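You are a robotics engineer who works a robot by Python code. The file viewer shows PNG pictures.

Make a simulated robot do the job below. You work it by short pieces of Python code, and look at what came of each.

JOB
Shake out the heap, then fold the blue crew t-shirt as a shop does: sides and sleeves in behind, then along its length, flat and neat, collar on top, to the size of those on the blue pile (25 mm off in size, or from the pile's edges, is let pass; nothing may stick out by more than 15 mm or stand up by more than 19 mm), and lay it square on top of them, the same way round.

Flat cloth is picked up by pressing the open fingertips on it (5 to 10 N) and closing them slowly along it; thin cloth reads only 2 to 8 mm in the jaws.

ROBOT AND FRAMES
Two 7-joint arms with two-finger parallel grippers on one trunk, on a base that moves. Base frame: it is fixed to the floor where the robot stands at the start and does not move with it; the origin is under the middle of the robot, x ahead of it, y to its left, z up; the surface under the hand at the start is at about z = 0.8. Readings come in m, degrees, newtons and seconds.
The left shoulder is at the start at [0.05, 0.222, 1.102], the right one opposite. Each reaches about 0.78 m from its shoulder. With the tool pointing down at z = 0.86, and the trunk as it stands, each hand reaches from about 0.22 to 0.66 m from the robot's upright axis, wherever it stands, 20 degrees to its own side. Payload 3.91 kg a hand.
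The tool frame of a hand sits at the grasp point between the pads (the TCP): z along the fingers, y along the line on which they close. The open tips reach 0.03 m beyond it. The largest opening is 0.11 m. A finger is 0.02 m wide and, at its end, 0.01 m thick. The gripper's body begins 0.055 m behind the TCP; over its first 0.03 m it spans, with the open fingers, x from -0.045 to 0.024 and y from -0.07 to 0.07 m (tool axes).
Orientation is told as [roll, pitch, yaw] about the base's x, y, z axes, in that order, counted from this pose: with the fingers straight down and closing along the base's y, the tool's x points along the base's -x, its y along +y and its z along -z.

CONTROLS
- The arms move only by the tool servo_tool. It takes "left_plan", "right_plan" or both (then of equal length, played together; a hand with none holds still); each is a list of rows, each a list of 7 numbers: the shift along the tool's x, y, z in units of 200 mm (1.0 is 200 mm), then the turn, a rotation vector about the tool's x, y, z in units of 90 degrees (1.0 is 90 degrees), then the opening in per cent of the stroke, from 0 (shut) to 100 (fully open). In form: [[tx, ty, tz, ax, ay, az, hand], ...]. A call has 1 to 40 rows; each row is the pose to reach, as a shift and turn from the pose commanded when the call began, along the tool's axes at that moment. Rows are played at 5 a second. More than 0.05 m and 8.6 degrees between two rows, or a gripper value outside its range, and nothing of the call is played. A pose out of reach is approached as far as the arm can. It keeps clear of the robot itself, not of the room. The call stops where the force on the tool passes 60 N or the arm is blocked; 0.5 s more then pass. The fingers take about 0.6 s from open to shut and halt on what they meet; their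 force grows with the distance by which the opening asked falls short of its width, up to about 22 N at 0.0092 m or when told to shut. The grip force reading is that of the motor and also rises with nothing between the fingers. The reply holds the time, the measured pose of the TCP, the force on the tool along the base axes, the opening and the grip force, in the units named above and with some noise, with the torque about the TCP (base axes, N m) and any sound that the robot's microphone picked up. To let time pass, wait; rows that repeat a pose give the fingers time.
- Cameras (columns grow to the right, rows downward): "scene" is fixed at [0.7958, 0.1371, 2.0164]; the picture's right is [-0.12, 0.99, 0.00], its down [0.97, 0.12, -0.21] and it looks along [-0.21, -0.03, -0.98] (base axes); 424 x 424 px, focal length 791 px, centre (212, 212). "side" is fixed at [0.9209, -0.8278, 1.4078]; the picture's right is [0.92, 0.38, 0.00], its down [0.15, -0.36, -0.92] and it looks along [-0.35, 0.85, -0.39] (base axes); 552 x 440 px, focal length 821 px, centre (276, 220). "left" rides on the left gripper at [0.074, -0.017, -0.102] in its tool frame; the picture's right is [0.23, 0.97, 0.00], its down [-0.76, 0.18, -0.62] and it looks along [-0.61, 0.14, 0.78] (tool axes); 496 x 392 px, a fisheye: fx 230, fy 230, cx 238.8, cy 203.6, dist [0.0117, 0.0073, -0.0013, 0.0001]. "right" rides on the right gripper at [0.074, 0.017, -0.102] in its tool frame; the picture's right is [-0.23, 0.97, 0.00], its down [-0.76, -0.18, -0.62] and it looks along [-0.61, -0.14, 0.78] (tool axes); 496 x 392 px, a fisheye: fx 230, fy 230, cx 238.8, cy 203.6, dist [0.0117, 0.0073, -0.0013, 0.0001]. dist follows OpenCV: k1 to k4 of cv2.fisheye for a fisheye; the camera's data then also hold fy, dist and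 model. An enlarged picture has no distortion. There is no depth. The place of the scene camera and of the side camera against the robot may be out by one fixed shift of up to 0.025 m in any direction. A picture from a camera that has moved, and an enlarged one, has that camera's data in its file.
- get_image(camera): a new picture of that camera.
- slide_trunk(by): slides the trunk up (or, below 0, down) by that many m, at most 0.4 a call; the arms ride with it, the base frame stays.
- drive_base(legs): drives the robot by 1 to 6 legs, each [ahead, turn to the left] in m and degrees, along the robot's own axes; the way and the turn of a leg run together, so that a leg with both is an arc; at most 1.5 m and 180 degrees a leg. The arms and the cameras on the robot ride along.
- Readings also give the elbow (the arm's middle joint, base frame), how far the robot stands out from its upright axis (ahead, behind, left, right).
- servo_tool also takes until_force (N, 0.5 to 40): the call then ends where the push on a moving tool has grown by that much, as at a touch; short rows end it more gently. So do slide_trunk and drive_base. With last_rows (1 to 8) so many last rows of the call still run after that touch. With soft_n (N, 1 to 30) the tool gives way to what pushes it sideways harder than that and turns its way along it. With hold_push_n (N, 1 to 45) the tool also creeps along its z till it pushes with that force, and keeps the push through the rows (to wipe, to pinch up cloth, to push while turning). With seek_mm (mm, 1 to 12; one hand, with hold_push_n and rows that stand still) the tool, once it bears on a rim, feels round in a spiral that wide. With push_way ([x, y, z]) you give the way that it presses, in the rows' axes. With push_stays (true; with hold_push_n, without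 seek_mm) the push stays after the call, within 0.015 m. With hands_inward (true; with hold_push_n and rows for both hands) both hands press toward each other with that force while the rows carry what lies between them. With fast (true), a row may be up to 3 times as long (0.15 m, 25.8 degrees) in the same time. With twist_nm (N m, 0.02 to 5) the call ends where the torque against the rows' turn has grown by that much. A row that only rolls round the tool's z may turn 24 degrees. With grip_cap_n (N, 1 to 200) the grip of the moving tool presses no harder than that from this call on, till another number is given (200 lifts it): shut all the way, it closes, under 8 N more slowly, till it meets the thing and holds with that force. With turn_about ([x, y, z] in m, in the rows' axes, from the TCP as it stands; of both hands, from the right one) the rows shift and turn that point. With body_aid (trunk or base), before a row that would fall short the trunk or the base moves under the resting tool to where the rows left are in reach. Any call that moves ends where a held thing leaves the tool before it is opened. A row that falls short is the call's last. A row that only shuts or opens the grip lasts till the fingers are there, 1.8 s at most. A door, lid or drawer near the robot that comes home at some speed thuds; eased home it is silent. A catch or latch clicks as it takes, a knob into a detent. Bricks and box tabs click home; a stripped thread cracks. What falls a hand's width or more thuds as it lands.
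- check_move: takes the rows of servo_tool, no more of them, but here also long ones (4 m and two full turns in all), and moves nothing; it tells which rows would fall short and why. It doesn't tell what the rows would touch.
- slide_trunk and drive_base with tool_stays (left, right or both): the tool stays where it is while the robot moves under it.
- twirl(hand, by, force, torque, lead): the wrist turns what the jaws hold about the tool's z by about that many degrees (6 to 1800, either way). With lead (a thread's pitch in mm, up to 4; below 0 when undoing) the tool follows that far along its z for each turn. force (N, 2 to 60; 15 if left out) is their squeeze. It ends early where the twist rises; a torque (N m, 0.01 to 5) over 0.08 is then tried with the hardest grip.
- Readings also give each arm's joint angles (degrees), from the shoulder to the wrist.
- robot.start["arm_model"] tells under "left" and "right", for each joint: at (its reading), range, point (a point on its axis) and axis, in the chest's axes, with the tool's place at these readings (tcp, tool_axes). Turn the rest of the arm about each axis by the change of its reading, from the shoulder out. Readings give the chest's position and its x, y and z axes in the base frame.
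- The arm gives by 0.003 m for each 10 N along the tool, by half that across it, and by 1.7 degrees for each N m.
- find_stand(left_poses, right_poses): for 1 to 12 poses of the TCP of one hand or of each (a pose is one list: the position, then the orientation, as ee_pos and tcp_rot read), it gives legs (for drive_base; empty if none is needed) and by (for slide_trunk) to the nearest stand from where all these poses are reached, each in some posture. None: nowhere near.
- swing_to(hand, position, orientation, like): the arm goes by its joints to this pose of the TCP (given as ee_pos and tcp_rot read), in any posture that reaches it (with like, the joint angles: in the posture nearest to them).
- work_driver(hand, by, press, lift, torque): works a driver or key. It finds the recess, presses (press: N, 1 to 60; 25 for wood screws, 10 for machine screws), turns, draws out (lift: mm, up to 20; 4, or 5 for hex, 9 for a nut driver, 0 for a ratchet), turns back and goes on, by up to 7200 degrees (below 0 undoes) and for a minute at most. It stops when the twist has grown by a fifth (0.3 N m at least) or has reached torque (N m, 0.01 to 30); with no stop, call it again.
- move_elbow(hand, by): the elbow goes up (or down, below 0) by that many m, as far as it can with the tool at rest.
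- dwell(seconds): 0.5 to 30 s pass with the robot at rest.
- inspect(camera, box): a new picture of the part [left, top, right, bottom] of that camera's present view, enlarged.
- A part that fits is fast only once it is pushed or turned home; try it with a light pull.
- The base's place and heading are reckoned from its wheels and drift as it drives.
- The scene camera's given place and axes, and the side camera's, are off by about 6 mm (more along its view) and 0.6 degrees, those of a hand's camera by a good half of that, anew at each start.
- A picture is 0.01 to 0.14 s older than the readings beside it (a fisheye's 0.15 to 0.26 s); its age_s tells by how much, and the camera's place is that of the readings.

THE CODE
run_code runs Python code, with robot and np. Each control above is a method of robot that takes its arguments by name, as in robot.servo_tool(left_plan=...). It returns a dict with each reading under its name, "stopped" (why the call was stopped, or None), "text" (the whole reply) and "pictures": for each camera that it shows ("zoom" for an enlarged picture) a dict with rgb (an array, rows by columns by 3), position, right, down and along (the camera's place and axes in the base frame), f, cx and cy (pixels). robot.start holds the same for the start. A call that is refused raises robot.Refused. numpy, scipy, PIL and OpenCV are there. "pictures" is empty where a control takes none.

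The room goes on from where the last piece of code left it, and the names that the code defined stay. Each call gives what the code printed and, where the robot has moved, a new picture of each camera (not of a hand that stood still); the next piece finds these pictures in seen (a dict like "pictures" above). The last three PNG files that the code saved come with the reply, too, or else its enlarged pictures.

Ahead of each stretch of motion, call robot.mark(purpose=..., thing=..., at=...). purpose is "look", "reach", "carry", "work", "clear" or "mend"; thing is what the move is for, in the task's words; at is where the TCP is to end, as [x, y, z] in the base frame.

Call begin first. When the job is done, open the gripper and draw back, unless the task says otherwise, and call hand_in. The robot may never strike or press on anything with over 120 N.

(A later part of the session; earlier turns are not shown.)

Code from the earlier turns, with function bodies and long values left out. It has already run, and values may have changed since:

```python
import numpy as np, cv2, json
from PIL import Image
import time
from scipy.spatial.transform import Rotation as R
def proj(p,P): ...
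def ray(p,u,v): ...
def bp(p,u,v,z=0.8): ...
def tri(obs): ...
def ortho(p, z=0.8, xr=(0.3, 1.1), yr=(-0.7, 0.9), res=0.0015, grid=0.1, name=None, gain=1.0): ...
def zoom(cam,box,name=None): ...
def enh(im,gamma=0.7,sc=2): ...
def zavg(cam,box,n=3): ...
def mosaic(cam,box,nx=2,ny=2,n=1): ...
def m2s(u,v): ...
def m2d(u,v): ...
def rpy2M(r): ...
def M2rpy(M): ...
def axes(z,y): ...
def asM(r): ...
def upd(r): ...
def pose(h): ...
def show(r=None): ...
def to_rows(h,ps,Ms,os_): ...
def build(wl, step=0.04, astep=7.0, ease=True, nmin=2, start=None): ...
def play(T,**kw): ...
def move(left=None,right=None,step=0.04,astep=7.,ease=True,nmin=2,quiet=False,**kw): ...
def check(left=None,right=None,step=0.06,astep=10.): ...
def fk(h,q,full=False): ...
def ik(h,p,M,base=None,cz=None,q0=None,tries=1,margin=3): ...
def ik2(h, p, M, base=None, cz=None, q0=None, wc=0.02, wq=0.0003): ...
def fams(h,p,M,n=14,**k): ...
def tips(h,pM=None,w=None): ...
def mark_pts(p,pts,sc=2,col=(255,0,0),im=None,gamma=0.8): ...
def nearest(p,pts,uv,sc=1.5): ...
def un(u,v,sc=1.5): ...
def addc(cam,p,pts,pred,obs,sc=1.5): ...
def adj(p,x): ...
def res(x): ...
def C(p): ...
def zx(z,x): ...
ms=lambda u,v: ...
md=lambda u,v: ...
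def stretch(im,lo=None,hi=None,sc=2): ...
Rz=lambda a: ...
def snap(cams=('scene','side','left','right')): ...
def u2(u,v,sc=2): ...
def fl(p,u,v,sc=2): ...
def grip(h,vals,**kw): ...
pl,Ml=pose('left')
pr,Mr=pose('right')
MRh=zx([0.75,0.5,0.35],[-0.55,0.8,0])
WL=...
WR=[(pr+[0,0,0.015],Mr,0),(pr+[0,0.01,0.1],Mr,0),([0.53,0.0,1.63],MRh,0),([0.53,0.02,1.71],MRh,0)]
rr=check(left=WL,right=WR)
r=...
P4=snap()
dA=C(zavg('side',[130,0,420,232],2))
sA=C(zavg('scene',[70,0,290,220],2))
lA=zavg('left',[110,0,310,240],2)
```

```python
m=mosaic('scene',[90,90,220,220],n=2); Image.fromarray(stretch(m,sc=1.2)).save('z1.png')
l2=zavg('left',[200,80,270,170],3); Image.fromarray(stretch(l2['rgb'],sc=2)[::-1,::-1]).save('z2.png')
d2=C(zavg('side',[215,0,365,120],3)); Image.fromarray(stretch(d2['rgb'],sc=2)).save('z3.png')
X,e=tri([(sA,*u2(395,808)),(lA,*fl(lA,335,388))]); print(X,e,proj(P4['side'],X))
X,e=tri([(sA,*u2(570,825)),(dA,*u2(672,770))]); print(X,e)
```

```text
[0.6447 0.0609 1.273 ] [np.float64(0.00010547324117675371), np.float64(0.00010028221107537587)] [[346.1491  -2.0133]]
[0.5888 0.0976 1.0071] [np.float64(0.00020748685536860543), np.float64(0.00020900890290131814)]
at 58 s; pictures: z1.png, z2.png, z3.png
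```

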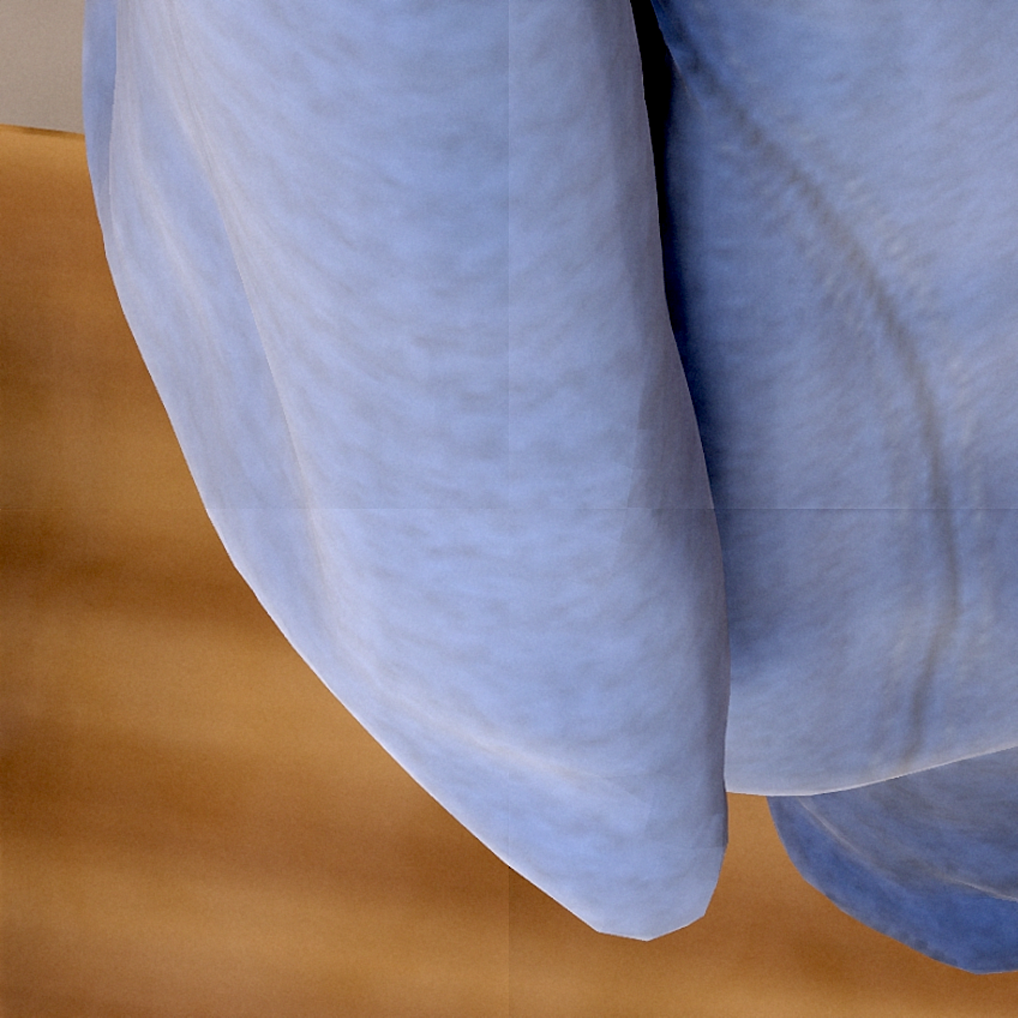

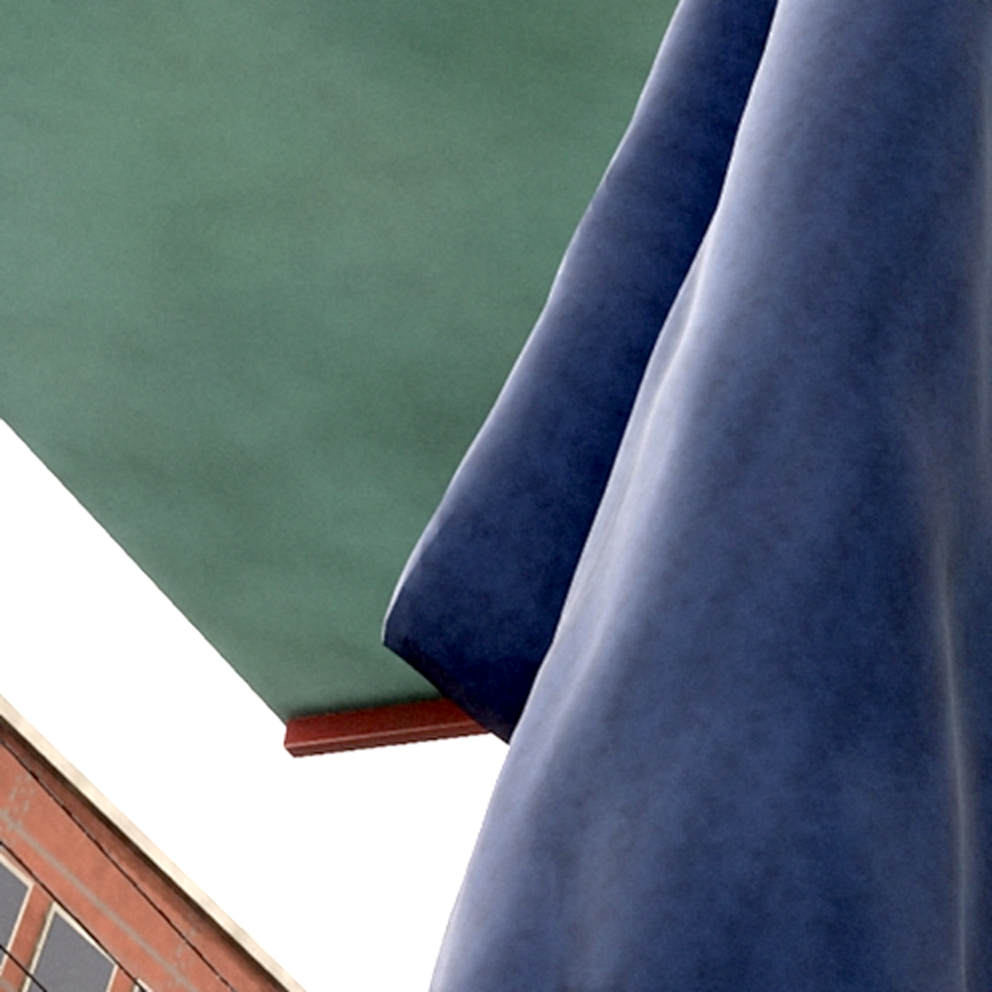

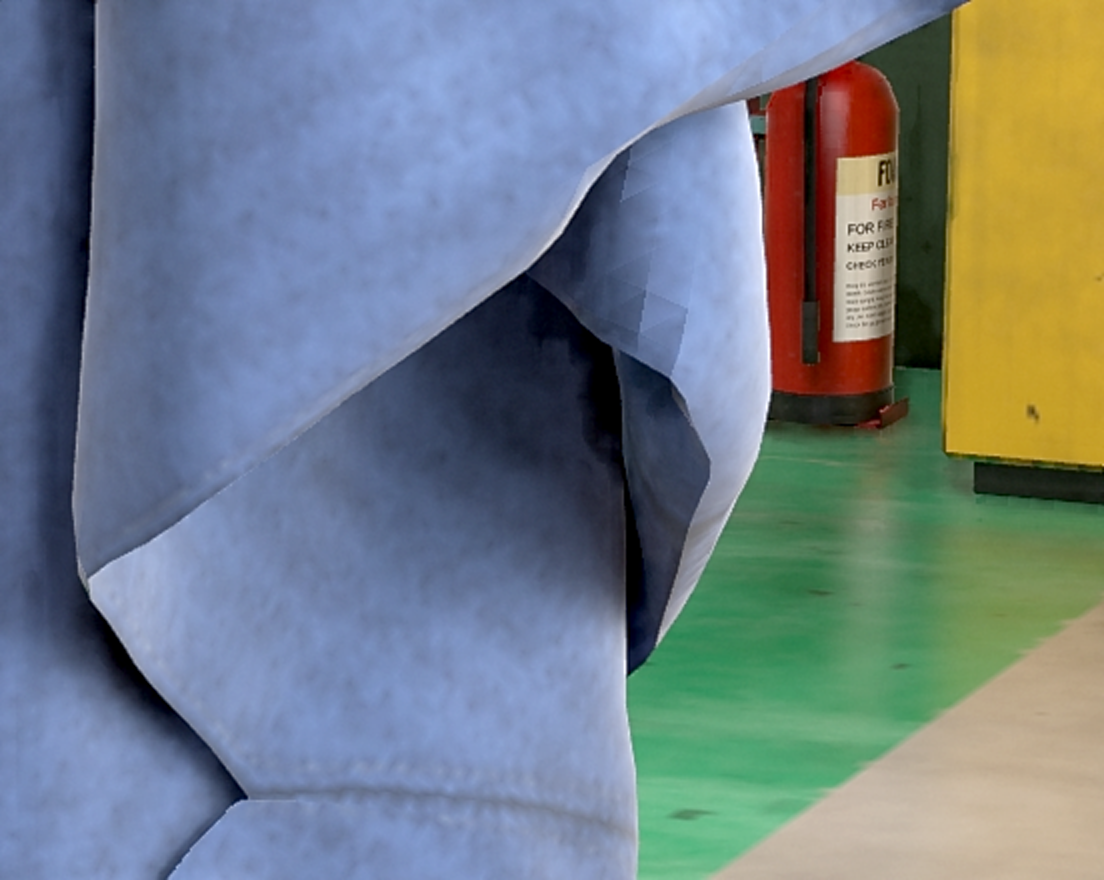

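```python
def epi(p1,uv,p2,zs,sc=2,flip=False):
    out=[]
    for z in zs:
        X=bp(p1,*un(*uv,sc),z); q=(proj(p2,X)[0]+.5)*sc-.5
        if flip: q=np.array(p2['rgb'].shape[1::-1])*sc-1-q
        out.append((round(z,3),np.round(X[:2],3).tolist(),np.round(q).tolist()))
    return out
for uv in[(530,722),(690,660),(708,610),(440,737),(400,350)]:
    print(uv); 
    for a_,b_ in zip(epi(sA,uv,dA,np.arange(1.12,1.31,.03)),epi(sA,uv,lA,np.arange(1.12,1.31,.03),flip=True)): print('   ',a_,b_[2])
l3=zavg('left',[170,0,270,120],3); Image.fromarray(stretch(l3['rgb'],sc=2)[::-1,::-1]).save('z1.png')
```

```text
(530, 722)
    (np.float64(1.12), [0.582, 0.085], [645.0, 457.0]) [347.0, 661.0]
    (np.float64(1.15), [0.589, 0.086], [668.0, 368.0]) [347.0, 584.0]
    (np.float64(1.18), [0.596, 0.088], [693.0, 276.0]) [347.0, 519.0]
    (np.float64(1.21), [0.604, 0.089], [718.0, 182.0]) [347.0, 462.0]
    (np.float64(1.24), [0.611, 0.09], [743.0, 85.0]) [348.0, 412.0]
    (np.float64(1.27), [0.618, 0.092], [770.0, -15.0]) [348.0, 368.0]
    (np.float64(1.3), [0.625, 0.093], [797.0, -117.0]) [348.0, 328.0]
(690, 660)
    (np.float64(1.12), [0.557, 0.131], [624.0, 414.0]) [352.0, 636.0]
    (np.float64(1.15), [0.565, 0.131], [647.0, 330.0]) [351.0, 554.0]
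    (np.float64(1.18), [0.573, 0.131], [671.0, 243.0]) [351.0, 486.0]
    (np.float64(1.21), [0.581, 0.13], [695.0, 153.0]) [351.0, 427.0]
    (np.float64(1.24), [0.589, 0.13], [720.0, 61.0]) [351.0, 377.0]
    (np.float64(1.27), [0.597, 0.13], [746.0, -34.0]) [350.0, 333.0]
    (np.float64(1.3), [0.605, 0.13], [773.0, -132.0]) [350.0, 295.0]
(708, 610)
    (np.float64(1.12), [0.541, 0.135], [584.0, 407.0]) [382.0, 640.0]
    (np.float64(1.15), [0.549, 0.134], [607.0, 323.0]) [378.0, 555.0]
    (np.float64(1.18), [0.558, 0.134], [632.0, 237.0]) [375.0, 484.0]
    (np.float64(1.21), [0.567, 0.134], [657.0, 148.0]) [372.0, 425.0]
    (np.float64(1.24), [0.575, 0.133], [683.0, 57.0]) [370.0, 374.0]
    (np.float64(1.27), [0.584, 0.133], [709.0, -37.0]) [367.0, 329.0]
    (np.float64(1.3), [0.592, 0.133], [736.0, -135.0]) [366.0, 291.0]
(440, 737)
    (np.float64(1.12), [0.59, 0.058], [638.0, 482.0]) [356.0, 675.0]
    (np.float64(1.15), [0.597, 0.061], [662.0, 389.0]) [355.0, 600.0]
    (np.float64(1.18), [0.604, 0.063], [687.0, 295.0]) [354.0, 536.0]
    (np.float64(1.21), [0.611, 0.065], [713.0, 198.0]) [354.0, 479.0]
    (np.float64(1.24), [0.618, 0.067], [739.0, 98.0]) [353.0, 430.0]
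    (np.float64(1.27), [0.625, 0.07], [766.0, -4.0]) [353.0, 385.0]
    (np.float64(1.3), [0.632, 0.072], [794.0, -109.0]) [353.0, 345.0]
(400, 350)
    (np.float64(1.12), [0.468, 0.031], [254.0, 463.0]) [620.0, 743.0]
    (np.float64(1.15), [0.479, 0.034], [286.0, 373.0]) [589.0, 652.0]
    (np.float64(1.18), [0.49, 0.037], [319.0, 281.0]) [563.0, 575.0]
    (np.float64(1.21), [0.501, 0.04], [353.0, 186.0]) [540.0, 509.0]
    (np.float64(1.24), [0.512, 0.043], [387.0, 88.0]) [521.0, 452.0]
    (np.float64(1.27), [0.523, 0.046], [423.0, -12.0]) [504.0, 402.0]
    (np.float64(1.3), [0.534, 0.05], [459.0, -115.0]) [489.0, 358.0]
at 58 s; pictures: z1.png
```

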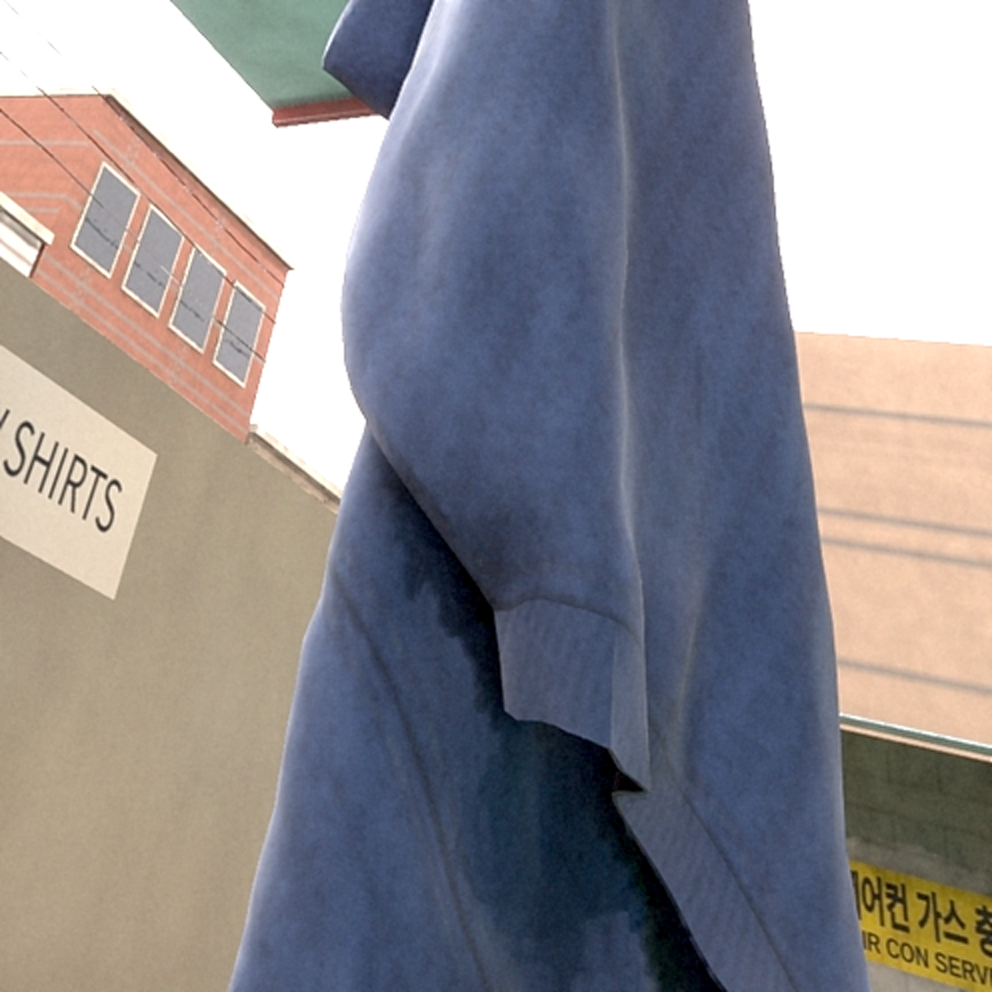

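```python
SP=np.array([0.598,0.088,1.187])
for zz in ([0.25,-0.35,0.9],[0.1,-0.25,0.96],[0.3,-0.5,0.8]):
    Mg=axes(zz,[-0.85,-0.5,0]); 
    if Mg[1,0]<0: Mg=axes(zz,[0.85,0.5,0])
    print(np.round(Mg.T,2))
    pre=SP-0.1*Mg[:,2]+0.02*np.array([0.85,0.5,0])
    print(ik2('left',pre,Mg),ik2('left',SP,Mg))
    check(left=[(pre,Mg,50),(SP,Mg,40)])
```

```text
[[-0.46  0.78  0.43]
 [-0.85 -0.52  0.03]
 [ 0.25 -0.35  0.9 ]]
(array([ 44.0867,  -9.385 ,  24.2194,  33.0921, 134.1066, -92.0717,  60.6016]), np.float64(4.3513800349287985e-06)) (array([ 41.9791, -12.4786,   8.9857,  52.3487, 143.2542, -72.0499,  62.4536]), np.float64(3.1006181314699307e-06))
20 rows: left hand would fall short: row 10, 11, 12, 13, 14, 15 (row 10: joint 5, 6 at its end (1 is at the shoulder); short by 0.013 m and 7.0 degrees; another posture of the arm reaches the last pose; with body_aid the robot looks for a place from which the rows are in reach)
[[-0.49  0.83  0.27]
 [-0.87 -0.5  -0.04]
 [ 0.1  -0.25  0.96]]
(array([  55.4971,   -5.6566,   11.6198,    7.8553,  150.7458, -106.1545,   49.4974]), np.float64(0.02929091955581193)) (array([ 54.1611, -15.0905,  23.7916,  29.6071, 137.4939, -92.4077,  56.4569]), np.float64(5.398023333013183e-06))
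20 rows: left hand would fall short: row 6, 7, 8, 9, 10, 11, 12, 13, 14, 15, 16, 17, 18, 19, 20 (row 6: joint 6 at its end (1 is at the shoulder); short by 0.004 m and 2.0 degrees; another posture of the arm reaches the last pose; with body_aid the robot looks for a place from which the rows are in reach)
[[-0.41  0.7   0.59]
 [-0.86 -0.51  0.  ]
 [ 0.3  -0.51  0.81]]
(array([ 36.2577,  -4.3032,  14.3232,  51.054 , 134.6659, -80.3065,  69.4739]), np.float64(2.0961477513972786e-06)) (array([ 38.8962,  -7.3663,   3.8937,  61.2134, 137.5696, -63.9886,  70.1911]), np.float64(2.3717586827072214e-06))
20 rows: every row is in reach
at 58 s; pictures: scene, side
```

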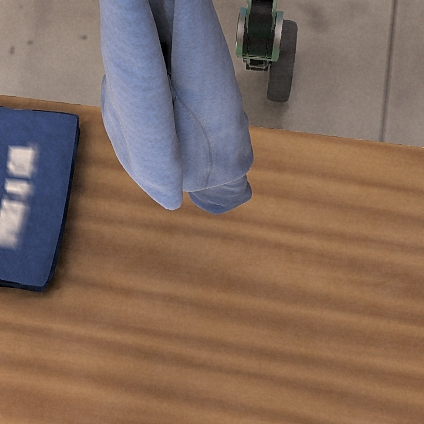

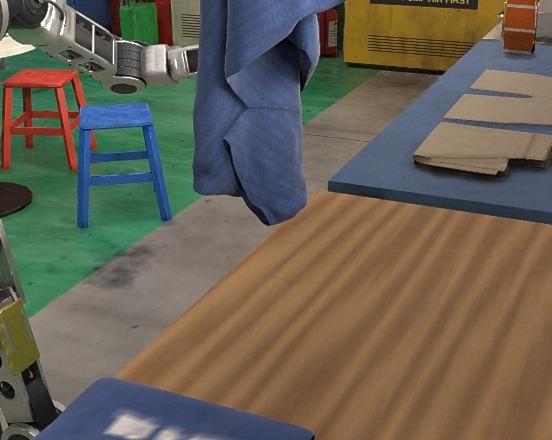

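```python
pr,Mr=pose('right')
robot.mark(purpose='work',thing='blue crew t-shirt (turn its shoulder to the left hand)',at=[0.44,0.03,1.65])
WR=[([0.44,0.03,1.65],Rz(68)@Mr,0)]
rr=check(right=WR)
if 'short' not in rr['text']:
    r=move(right=WR,astep=6); time.sleep(2.8)
    P4=snap()
    dA=C(zavg('side',[110,0,400,232],2)); sA=C(zavg('scene',[100,0,320,220],2)); lA=zavg('left',[110,0,350,240],2)
    Image.fromarray(stretch(dA['rgb'],sc=2)).save('z1.png'); Image.fromarray(stretch(sA['rgb'],sc=2)).save('z2.png'); Image.fromarray(enh(lA['rgb']*1.7,0.7,2)[::-1,::-1]).save('z3.png')
```

```text
7 rows: every row is in reach
right joints allow a turn about the tool's z of: [110.0, -230.0]
left [0.449, 0.3705, 1.1502] [-179.6, -78.5, 117.8] F [-0.8, -1.8, 0.3] w 0.0772 g 0.1 q [4.7, 57.2, 10.7, 86.5, 153.6, -69.0, -81.7]
right [0.4396, 0.0291, 1.65] [111.2, 0.3, 11.9] F [-0.6, -2.5, -0.9] w 0.0037 g 3.0 q [111.1, -14.8, 17.9, 40.7, 87.7, -77.6, 59.6]
t 61.0 base [0.0023, 0.0023, -0.0] chest [0.0001, 0.0, 1.2209]
at 65 s; pictures: scene, right, side, z1.png, z2.png, z3.png
```

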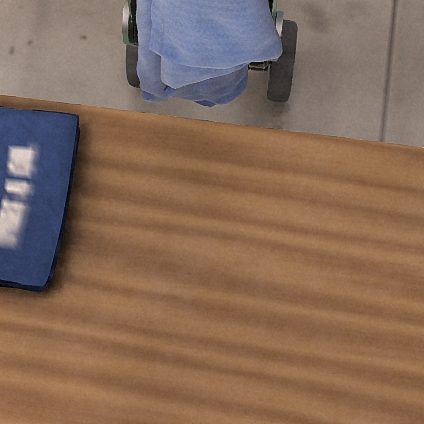

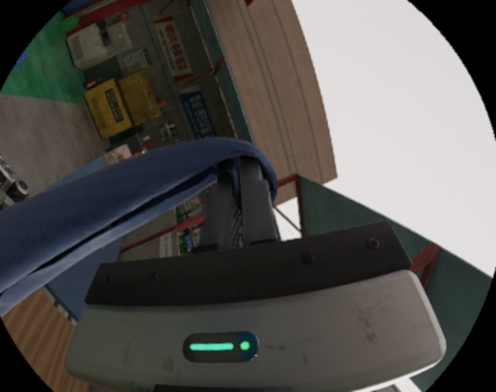

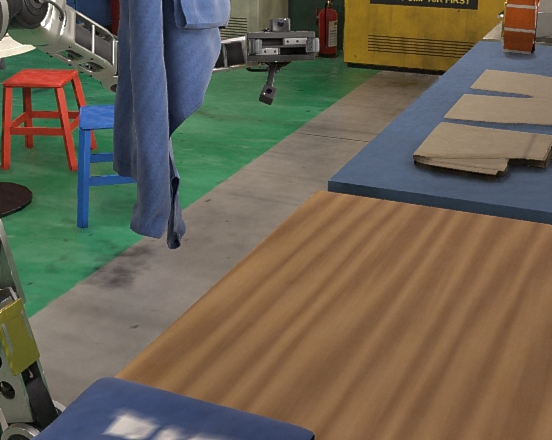

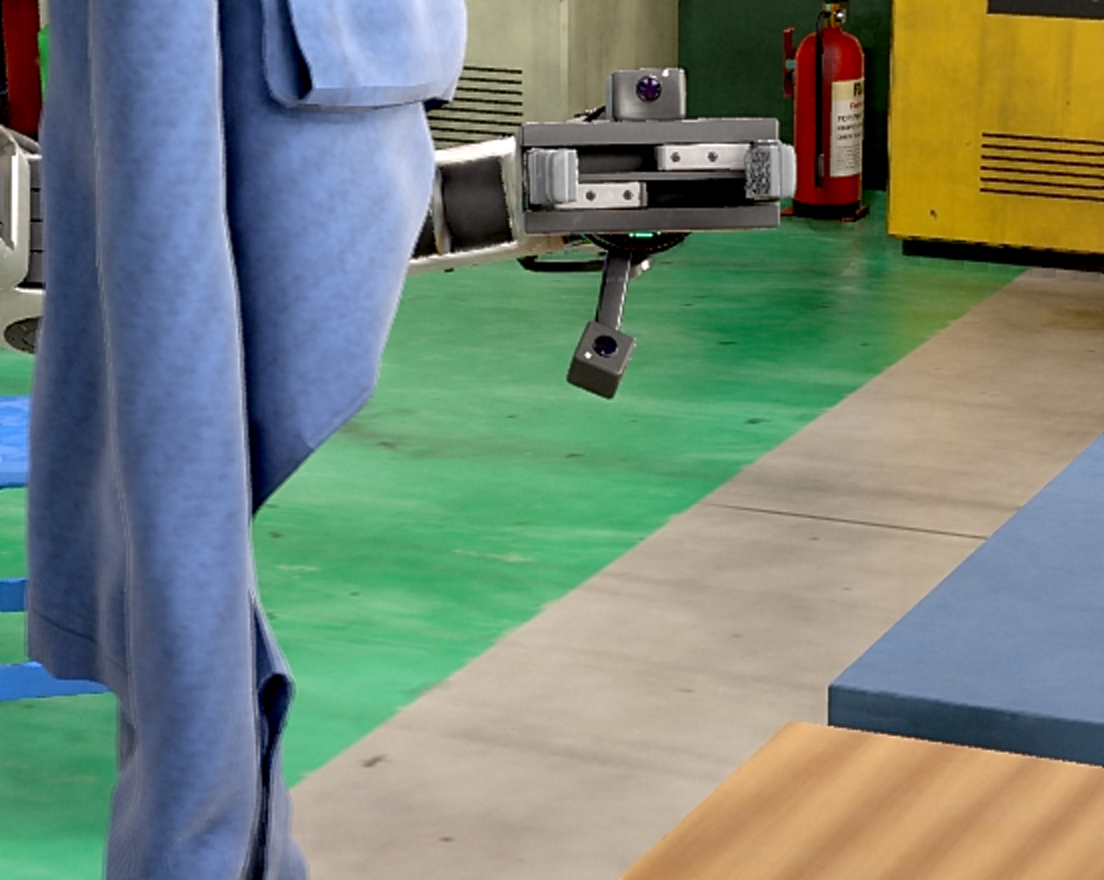

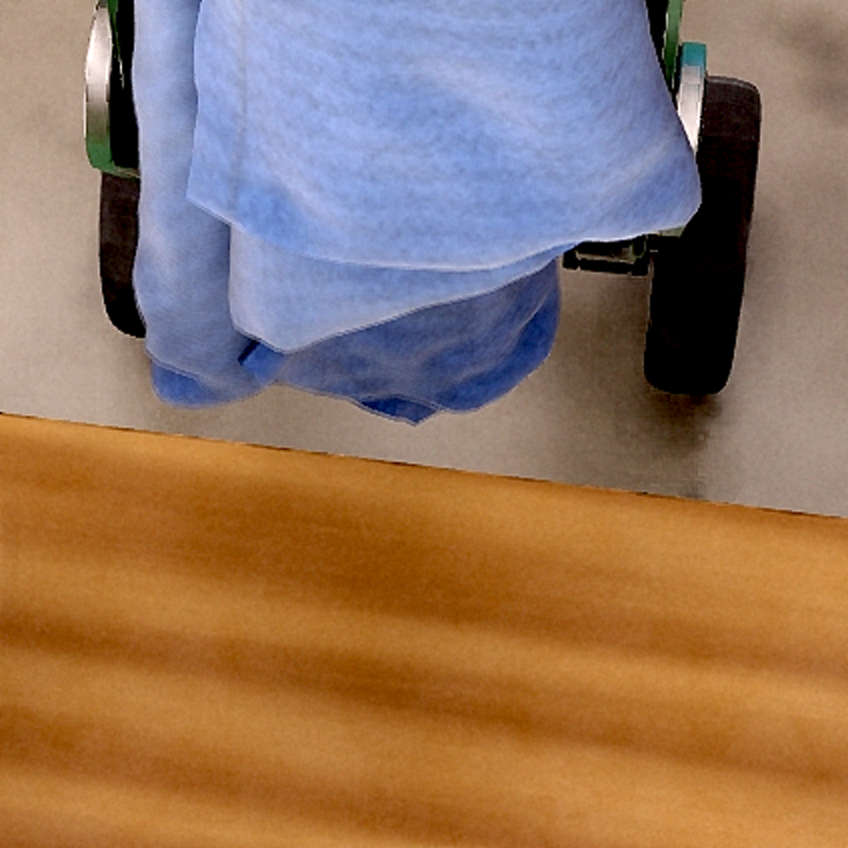

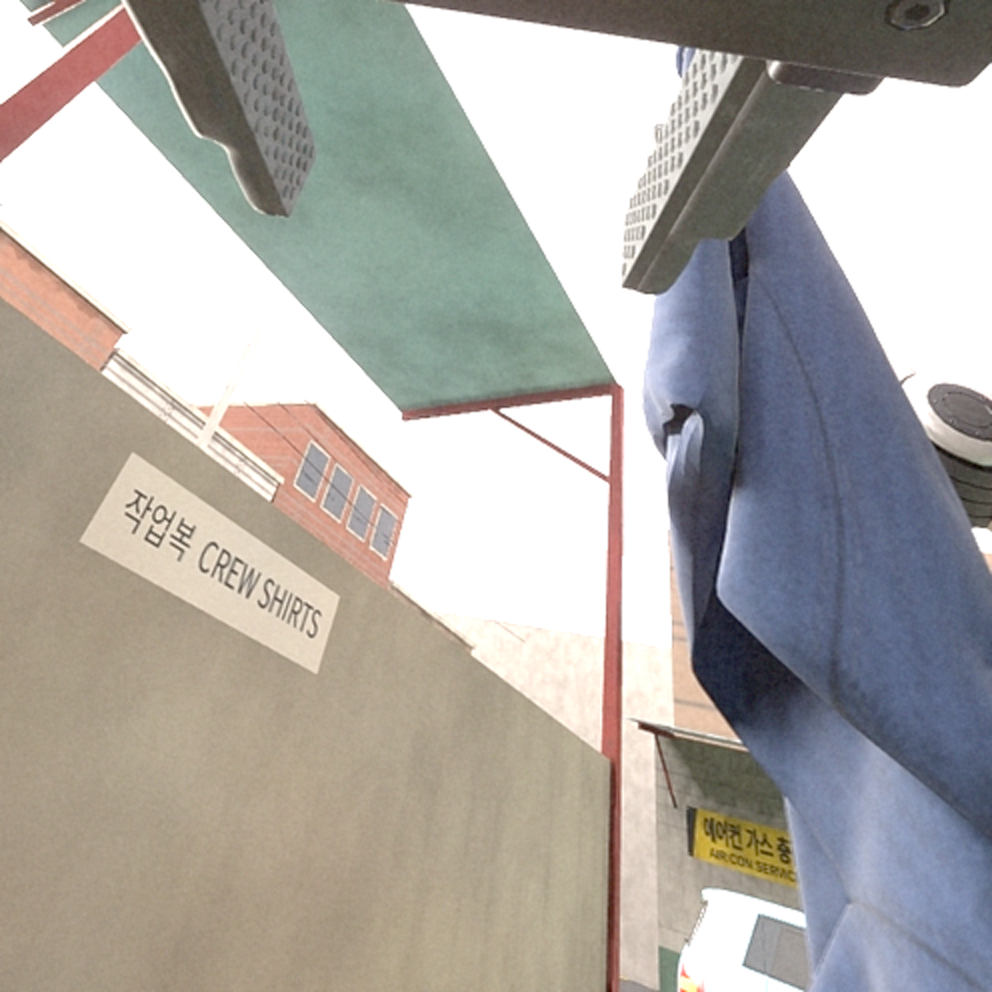

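```python
SP=np.array([0.403,0.116,1.127]); print((np.array(lA['rgb'].shape[1::-1])*2-1-((proj(lA,SP)[0]+.5)*2-.5)))
o=lA['position']; d=ray(lA,*fl(lA,835,700)); SP=o+d*(0.12-o[1])/d[1]; print(SP)
lA0=lA
Mg=zx([-0.15,-0.72,0.67],[-0.9,-0.1,-0.35]); pre=SP-0.085*Mg[:,2]+[0,0.015,0]
robot.mark(purpose='reach',thing='blue crew t-shirt (shoulder on the held side)',at=[float(v) for v in SP])
rr=check(left=[(pre,Mg,45),(SP,Mg,45)])
if 'short' not in rr['text']:
    r=move(left=[(pre,Mg,45)])
    lA=zavg('left',[110,0,400,240],2); Image.fromarray(enh(lA['rgb']*1.5,0.7,2)[::-1,::-1]).save('z3.png')
```

```text
[850.9367 690.8905]
[0.4084 0.12   1.1229]
11 rows: every row is in reach
left joints allow a turn about the tool's z of: [170.0, -200.0]
left [0.4204, 0.1968, 1.0663] [-135.8, -19.9, 7.3] F [-1.4, -1.4, 2.0] w 0.0513 g 0.1 q [19.4, 19.4, -5.4, 70.1, 153.1, -100.8, -19.0]
right [0.4399, 0.0287, 1.65] [111.2, 0.3, 11.9] F [-1.2, -2.0, -1.3] w 0.0037 g 2.9 q [110.9, -14.8, 17.9, 40.9, 87.7, -77.6, 59.7]
t 68.9 base [0.0023, 0.0023, -0.0] chest [0.0001, -0.0001, 1.2217]
at 69 s; pictures: scene, left, side, z3.png
```

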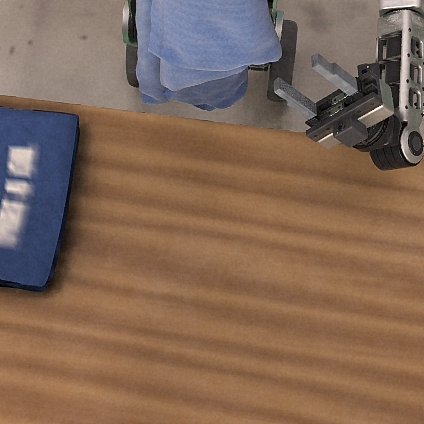

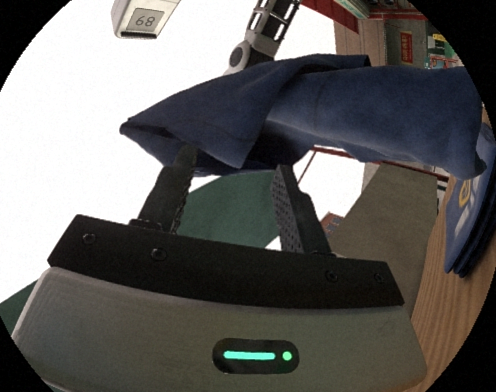

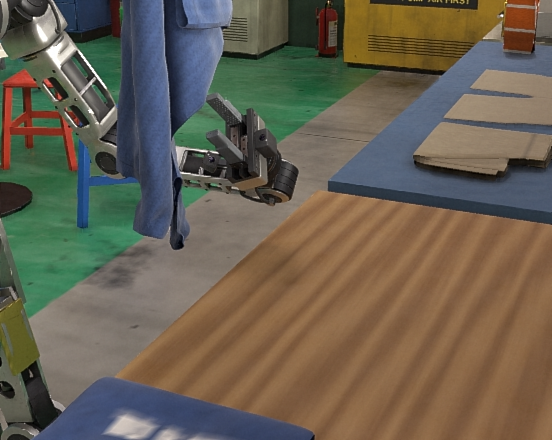

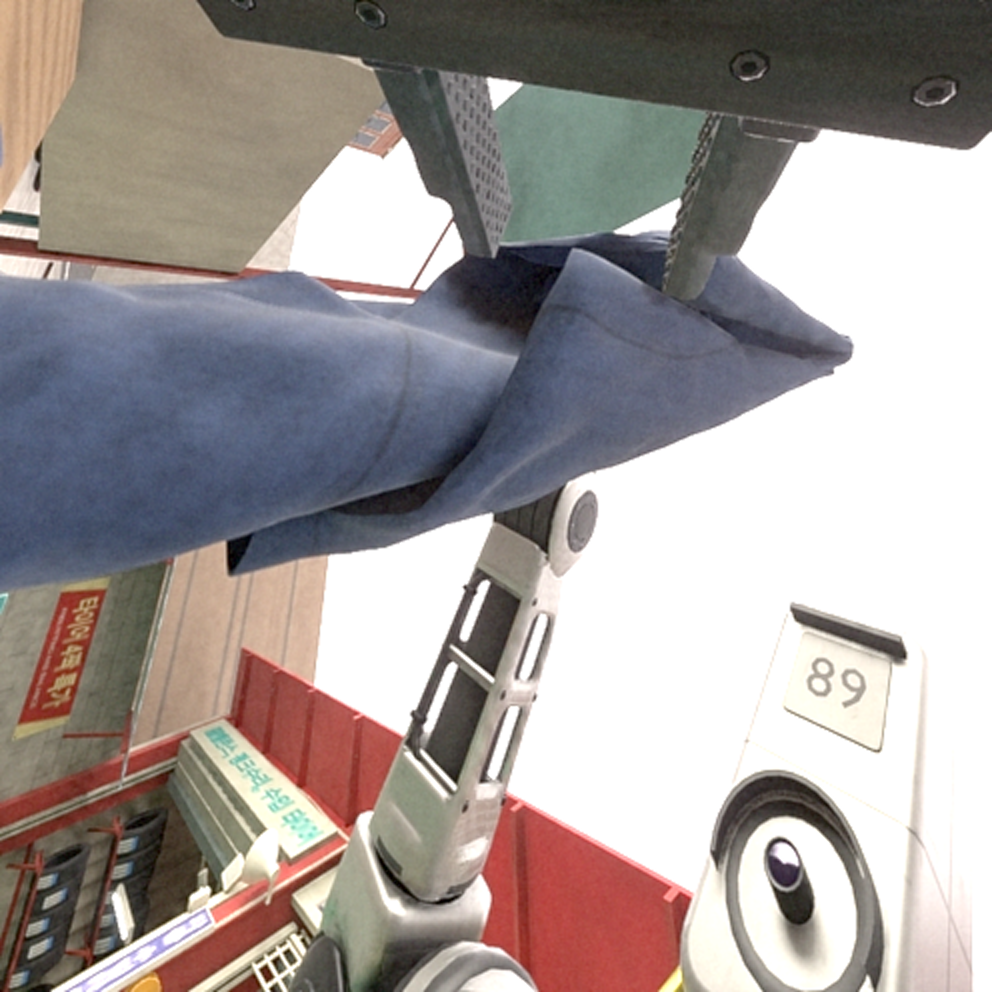

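```python
SP,e=tri([(lA0,*fl(lA0,835,703)),(lA,*fl(lA,548,303))]); print('shoulder',SP,e)
T1,e=tri([(lA0,*fl(lA0,718,592)),(lA,*fl(lA,572,250))]); print('sleeve fold',T1,e)
T2,e=tri([(lA0,*fl(lA0,748,265)),(lA,*fl(lA,752,345))]); print('armpit',T2,e)
T3,e=tri([(lA0,*fl(lA0,850,903)),(lA,*fl(lA,405,328))]); print('armpit B',T3,e)
p,M=pose('left')
for X in(SP,T1,T2,T3): print(M.T@(X-p))
l2=zavg('left',[190,85,310,190],3); Image.fromarray(stretch(l2['rgb'],sc=2)[::-1,::-1]).save('z2.png')
```

```text
shoulder [0.4114 0.1245 1.1199] [np.float64(0.003252258037541232), np.float64(0.0032522096580127687)]
sleeve fold [0.4475 0.1099 1.1526] [np.float64(0.002254591100423333), np.float64(0.0022546485848783096)]
armpit [0.4099 0.1127 1.32  ] [np.float64(0.001739436557607241), np.float64(0.0017394824124560423)]
armpit B [0.4158 0.0696 1.0808] [np.float64(0.0023155733980583953), np.float64(0.0023156788735075617)]
[-0.0012  0.0112  0.0898]
[-0.0443  0.0115  0.1168]
[-0.0665 -0.1124  0.2334]
[0.0145 0.0756 0.1023]
at 69 s; pictures: z2.png
```

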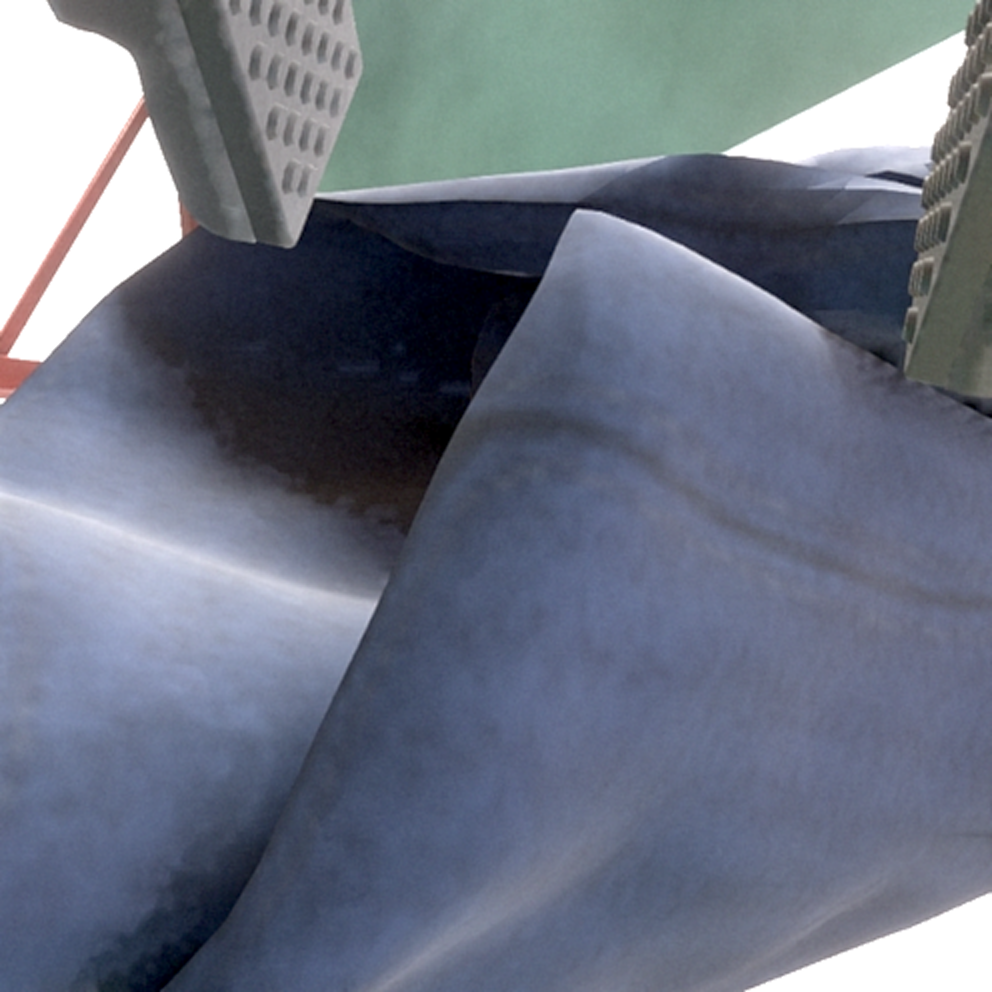

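```python
p,M=pose('left')
r=move(left=[(p+M@np.array([-0.007,0.004,0.05]),M,45),(p+M@np.array([-0.010,0.001,0.104]),M,42)],step=0.025)
l2=zavg('left',[150,80,330,260],2); Image.fromarray(stretch(l2['rgb'],sc=1.7)[::-1,::-1]).save('z2.png')
```

```text
left joints allow a turn about the tool's z of: [120.0, -190.0]
left [0.4142, 0.122, 1.1389] [-135.7, -20.1, 7.3] F [-0.3, -0.8, 1.1] w 0.0462 g 0.1 q [18.5, 10.8, -4.5, 88.3, 144.7, -85.0, -10.6]
right [0.4397, 0.0289, 1.6501] [111.2, 0.3, 11.9] F [-1.3, -2.1, -1.3] w 0.0037 g 3.9 q [110.8, -14.9, 17.9, 41.1, 87.7, -77.6, 59.7]
t 71.0 base [0.0023, 0.0023, -0.0] chest [0.0, 0.0, 1.2221]
at 71 s; pictures: scene, left, side, z2.png
```

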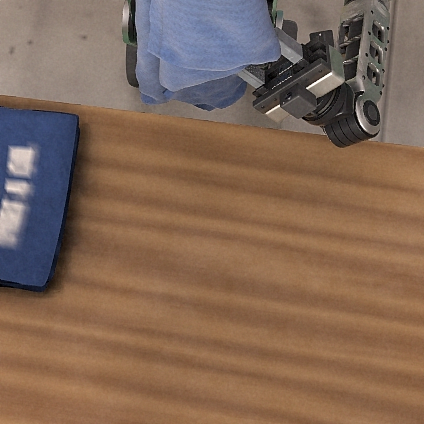

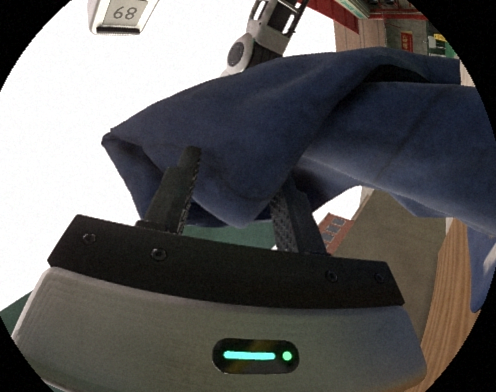

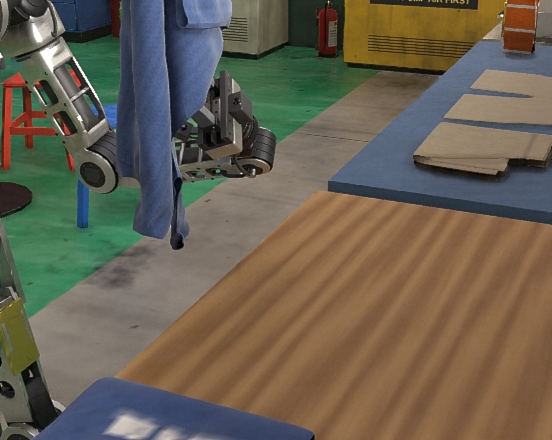

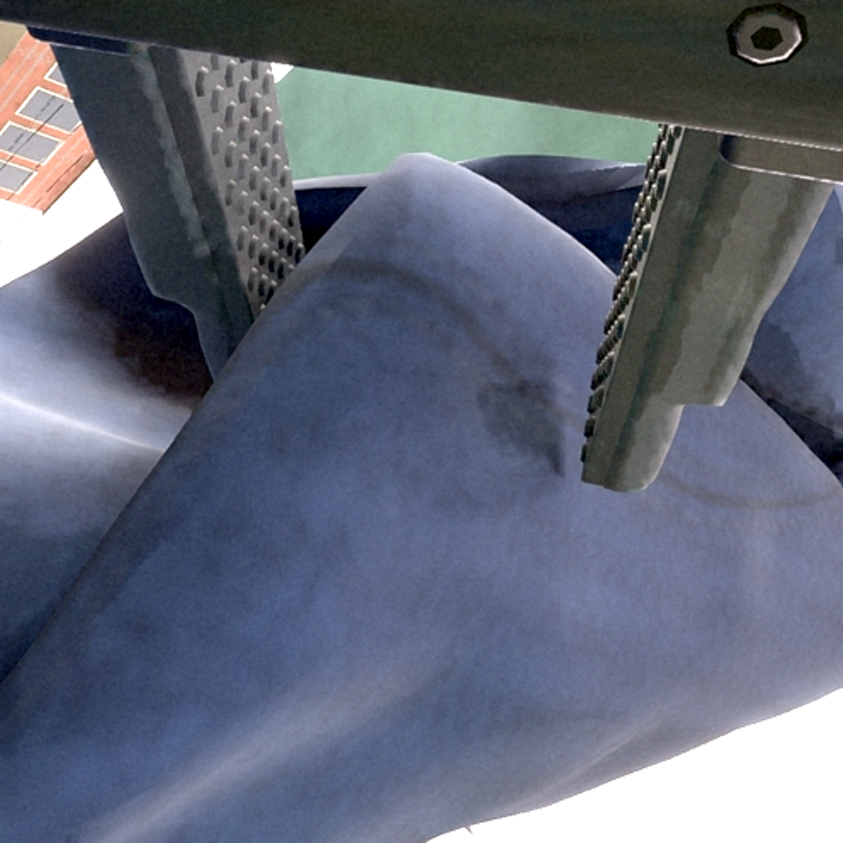

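```python
r=grip('left',[20,0,0]); show(r)
def sideM(h,yaw=55,down=0,roll=45):
    # tool points inward by yaw, down by 'down'; roll 0: body side down, 90: body side forward/outward
    s=1 if h=='right' else -1
    a,d,ro=np.radians([yaw,down,roll])
    z=np.array([np.cos(a)*np.cos(d),s*np.sin(a)*np.cos(d),-np.sin(d)])
    out=np.array([np.sin(a),-s*np.cos(a),0]); dn=np.array([-np.cos(a)*np.sin(d),-s*np.sin(a)*np.sin(d),-np.cos(d)])
    return zx(z,np.cos(ro)*dn+np.sin(ro)*out)
robot.mark(purpose='work',thing='blue crew t-shirt (spread it between the hands)',at=[0.52,0.39,1.47])
pl,Ml=pose('left'); pr,Mr=pose('right')
WL=[([0.45,0.24,1.24],zx([0.15,-0.8,0.55],[-0.6,-0.4,-0.6]),0),([0.52,0.37,1.47],sideM('left',58,-5,40),0)]
WR=[([0.47,-0.03,1.59],zx([0.1,0.97,0.2],[-0.6,0.2,-0.7]),0),([0.52,-0.13,1.47],sideM('right',58,0,40),0)]
rr=check(left=WL,right=WR)
if 'short' not in rr['text']: r=move(left=WL,right=WR); time.sleep(2)
```

```text
left joints allow a turn about the tool's z of: [120.0, -190.0]
left [0.4145, 0.1223, 1.1388] [-135.7, -20.0, 7.3] F [-0.4, -0.8, 1.2] w 0.0031 g 5.8 q [18.5, 10.8, -4.5, 88.2, 144.7, -85.0, -10.6]
right [0.4398, 0.0289, 1.6501] [111.2, 0.3, 11.8] F [-1.3, -2.0, -1.5] w 0.0037 g 3.3 q [110.8, -14.9, 17.9, 41.1, 87.7, -77.6, 59.7]
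t 81.4 base [0.0023, 0.0023, -0.0] chest [0.0001, 0.0, 1.2221]
16 rows: every row is in reach
left joints allow a turn about the tool's z of: [90.0, -250.0] | right joints allow a turn about the tool's z of: [250.0, -120.0]
left [0.5196, 0.37, 1.4695] [97.8, -49.9, -153.7] F [-0.6, -0.7, 0.1] w 0.0031 g 6.3 q [86.6, 41.7, -1.2, 57.6, 102.4, -88.4, -74.9]
right [0.5197, -0.1294, 1.4698] [-90.0, -50.1, 147.9] F [-0.4, -3.4, -0.5] w 0.0037 g 3.1 q [80.1, 12.0, 0.0, 88.0, 70.5, -84.0, -50.2]
t 86.7 base [0.0023, 0.0023, -0.0] chest [0.0002, 0.0001, 1.2222]
at 87 s; pictures: scene, right, left, side
```

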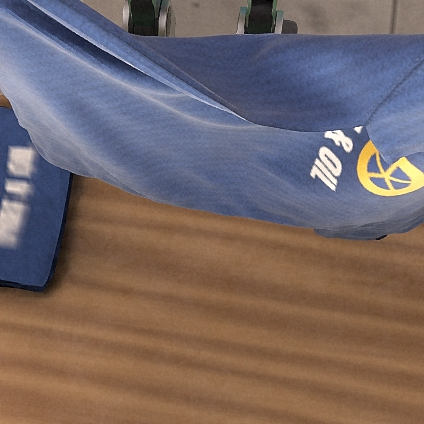

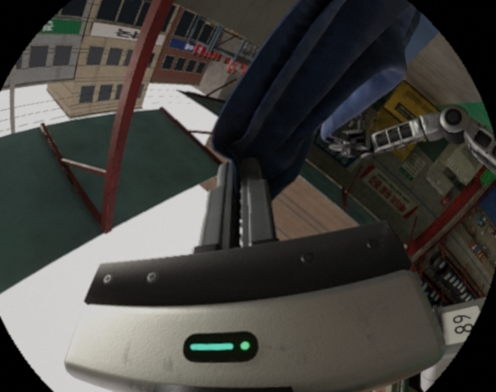

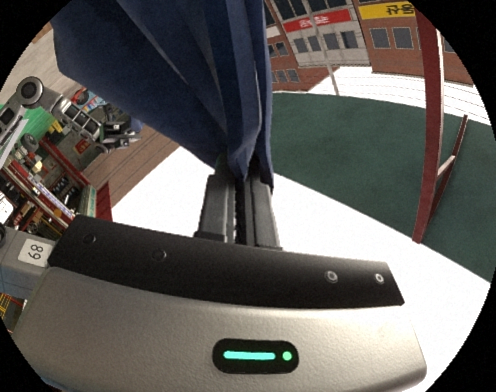

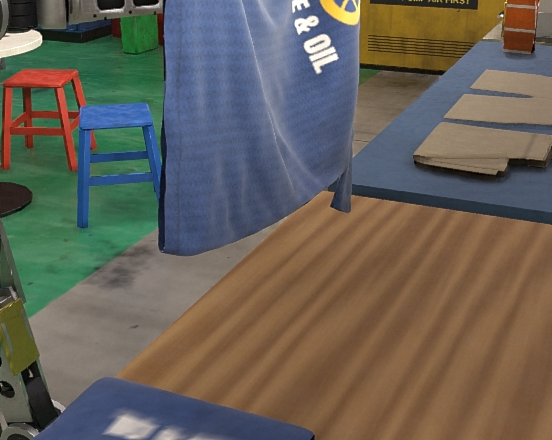

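```python
pl,Ml=pose('left'); pr,Mr=pose('right')
r=move(left=[(pl+[0,0.06,0],Ml,0)],right=[(pr+[0,-0.015,0],Mr,0)],step=0.015); time.sleep(1.5)
```

```text
left joints allow a turn about the tool's z of: [80.0, -260.0] | right joints allow a turn about the tool's z of: [250.0, -120.0]
left [0.5201, 0.4299, 1.4694] [97.9, -49.9, -153.7] F [-1.4, -2.1, 0.9] w 0.0031 g 6.1 q [98.7, 43.8, -3.8, 35.8, 100.0, -96.6, -86.4]
right [0.5193, -0.1451, 1.4708] [-90.0, -50.1, 147.9] F [-0.9, -2.4, -1.2] w 0.0037 g 3.1 q [80.4, 13.5, 1.2, 87.0, 72.0, -85.2, -51.2]
t 91.0 base [0.0023, 0.0023, -0.0] chest [0.0001, -0.0001, 1.2222]
at 91 s; pictures: scene, right, left, side
```

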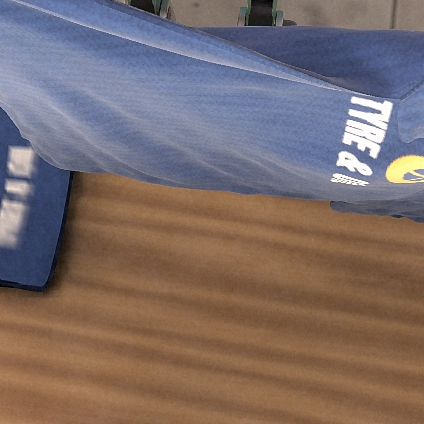

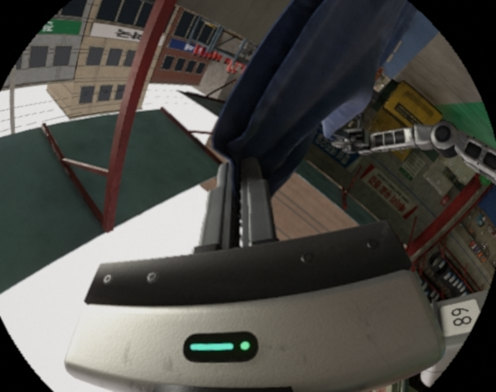

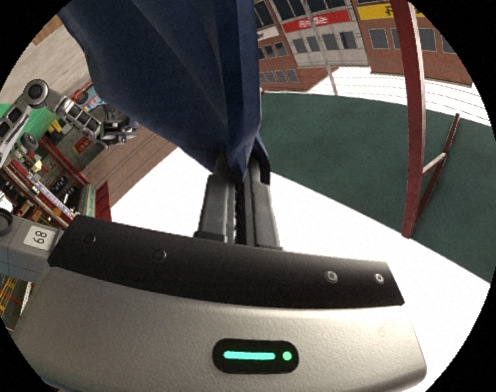

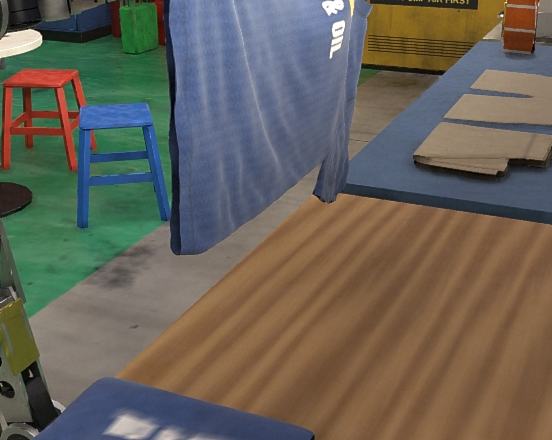

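```python
P5=snap(); S5,D5=P5['scene'],P5['side']
def onx(p,u,v,x):
    o=np.array(p['position']); d=ray(p,u,v); return o+d*(x-o[0])/d[0]
print('armpit',[onx(S5,395,100,x) for x in(.53,.55,.57)])
print('L of OIL',tri([(S5,333,182),(D5,331,55)]))
print('hem corner B',tri([(S5,50,166),(D5,178,254)]),onx(D5,178,254,.53))
print('sleeve B tip',onx(D5,330,202,.53),'armpit B',onx(D5,322,165,.53))
a=zavg('left',[0,0,330,260],2); b=zavg('right',[170,0,496,260],2)
Image.fromarray(np.hstack([enh(a['rgb']*1.6,0.7,1.6),enh(b['rgb']*2,0.7,1.6)])).save('z1.png')
a=zavg('side',[150,0,400,270],2); Image.fromarray(enh(a['rgb'],0.9,2)).save('z2.png')
```

```text
armpit [array([0.53  , 0.2558, 1.3265]), array([0.55  , 0.2461, 1.3781]), array([0.57  , 0.2364, 1.4297])]
L of OIL (array([0.5738, 0.224 , 1.1735]), [np.float64(0.0005665306036332972), np.float64(0.0005676863746332665)])
hem corner B (array([ 0.5411, -0.1326,  1.0222]), [np.float64(0.013326962490699607), np.float64(0.013327080639300517)]) [ 0.53   -0.1385  1.027 ]
sleeve B tip [0.53   0.3721 0.8983] armpit B [0.53   0.3269 0.9775]
at 92 s; pictures: z1.png, z2.png
```

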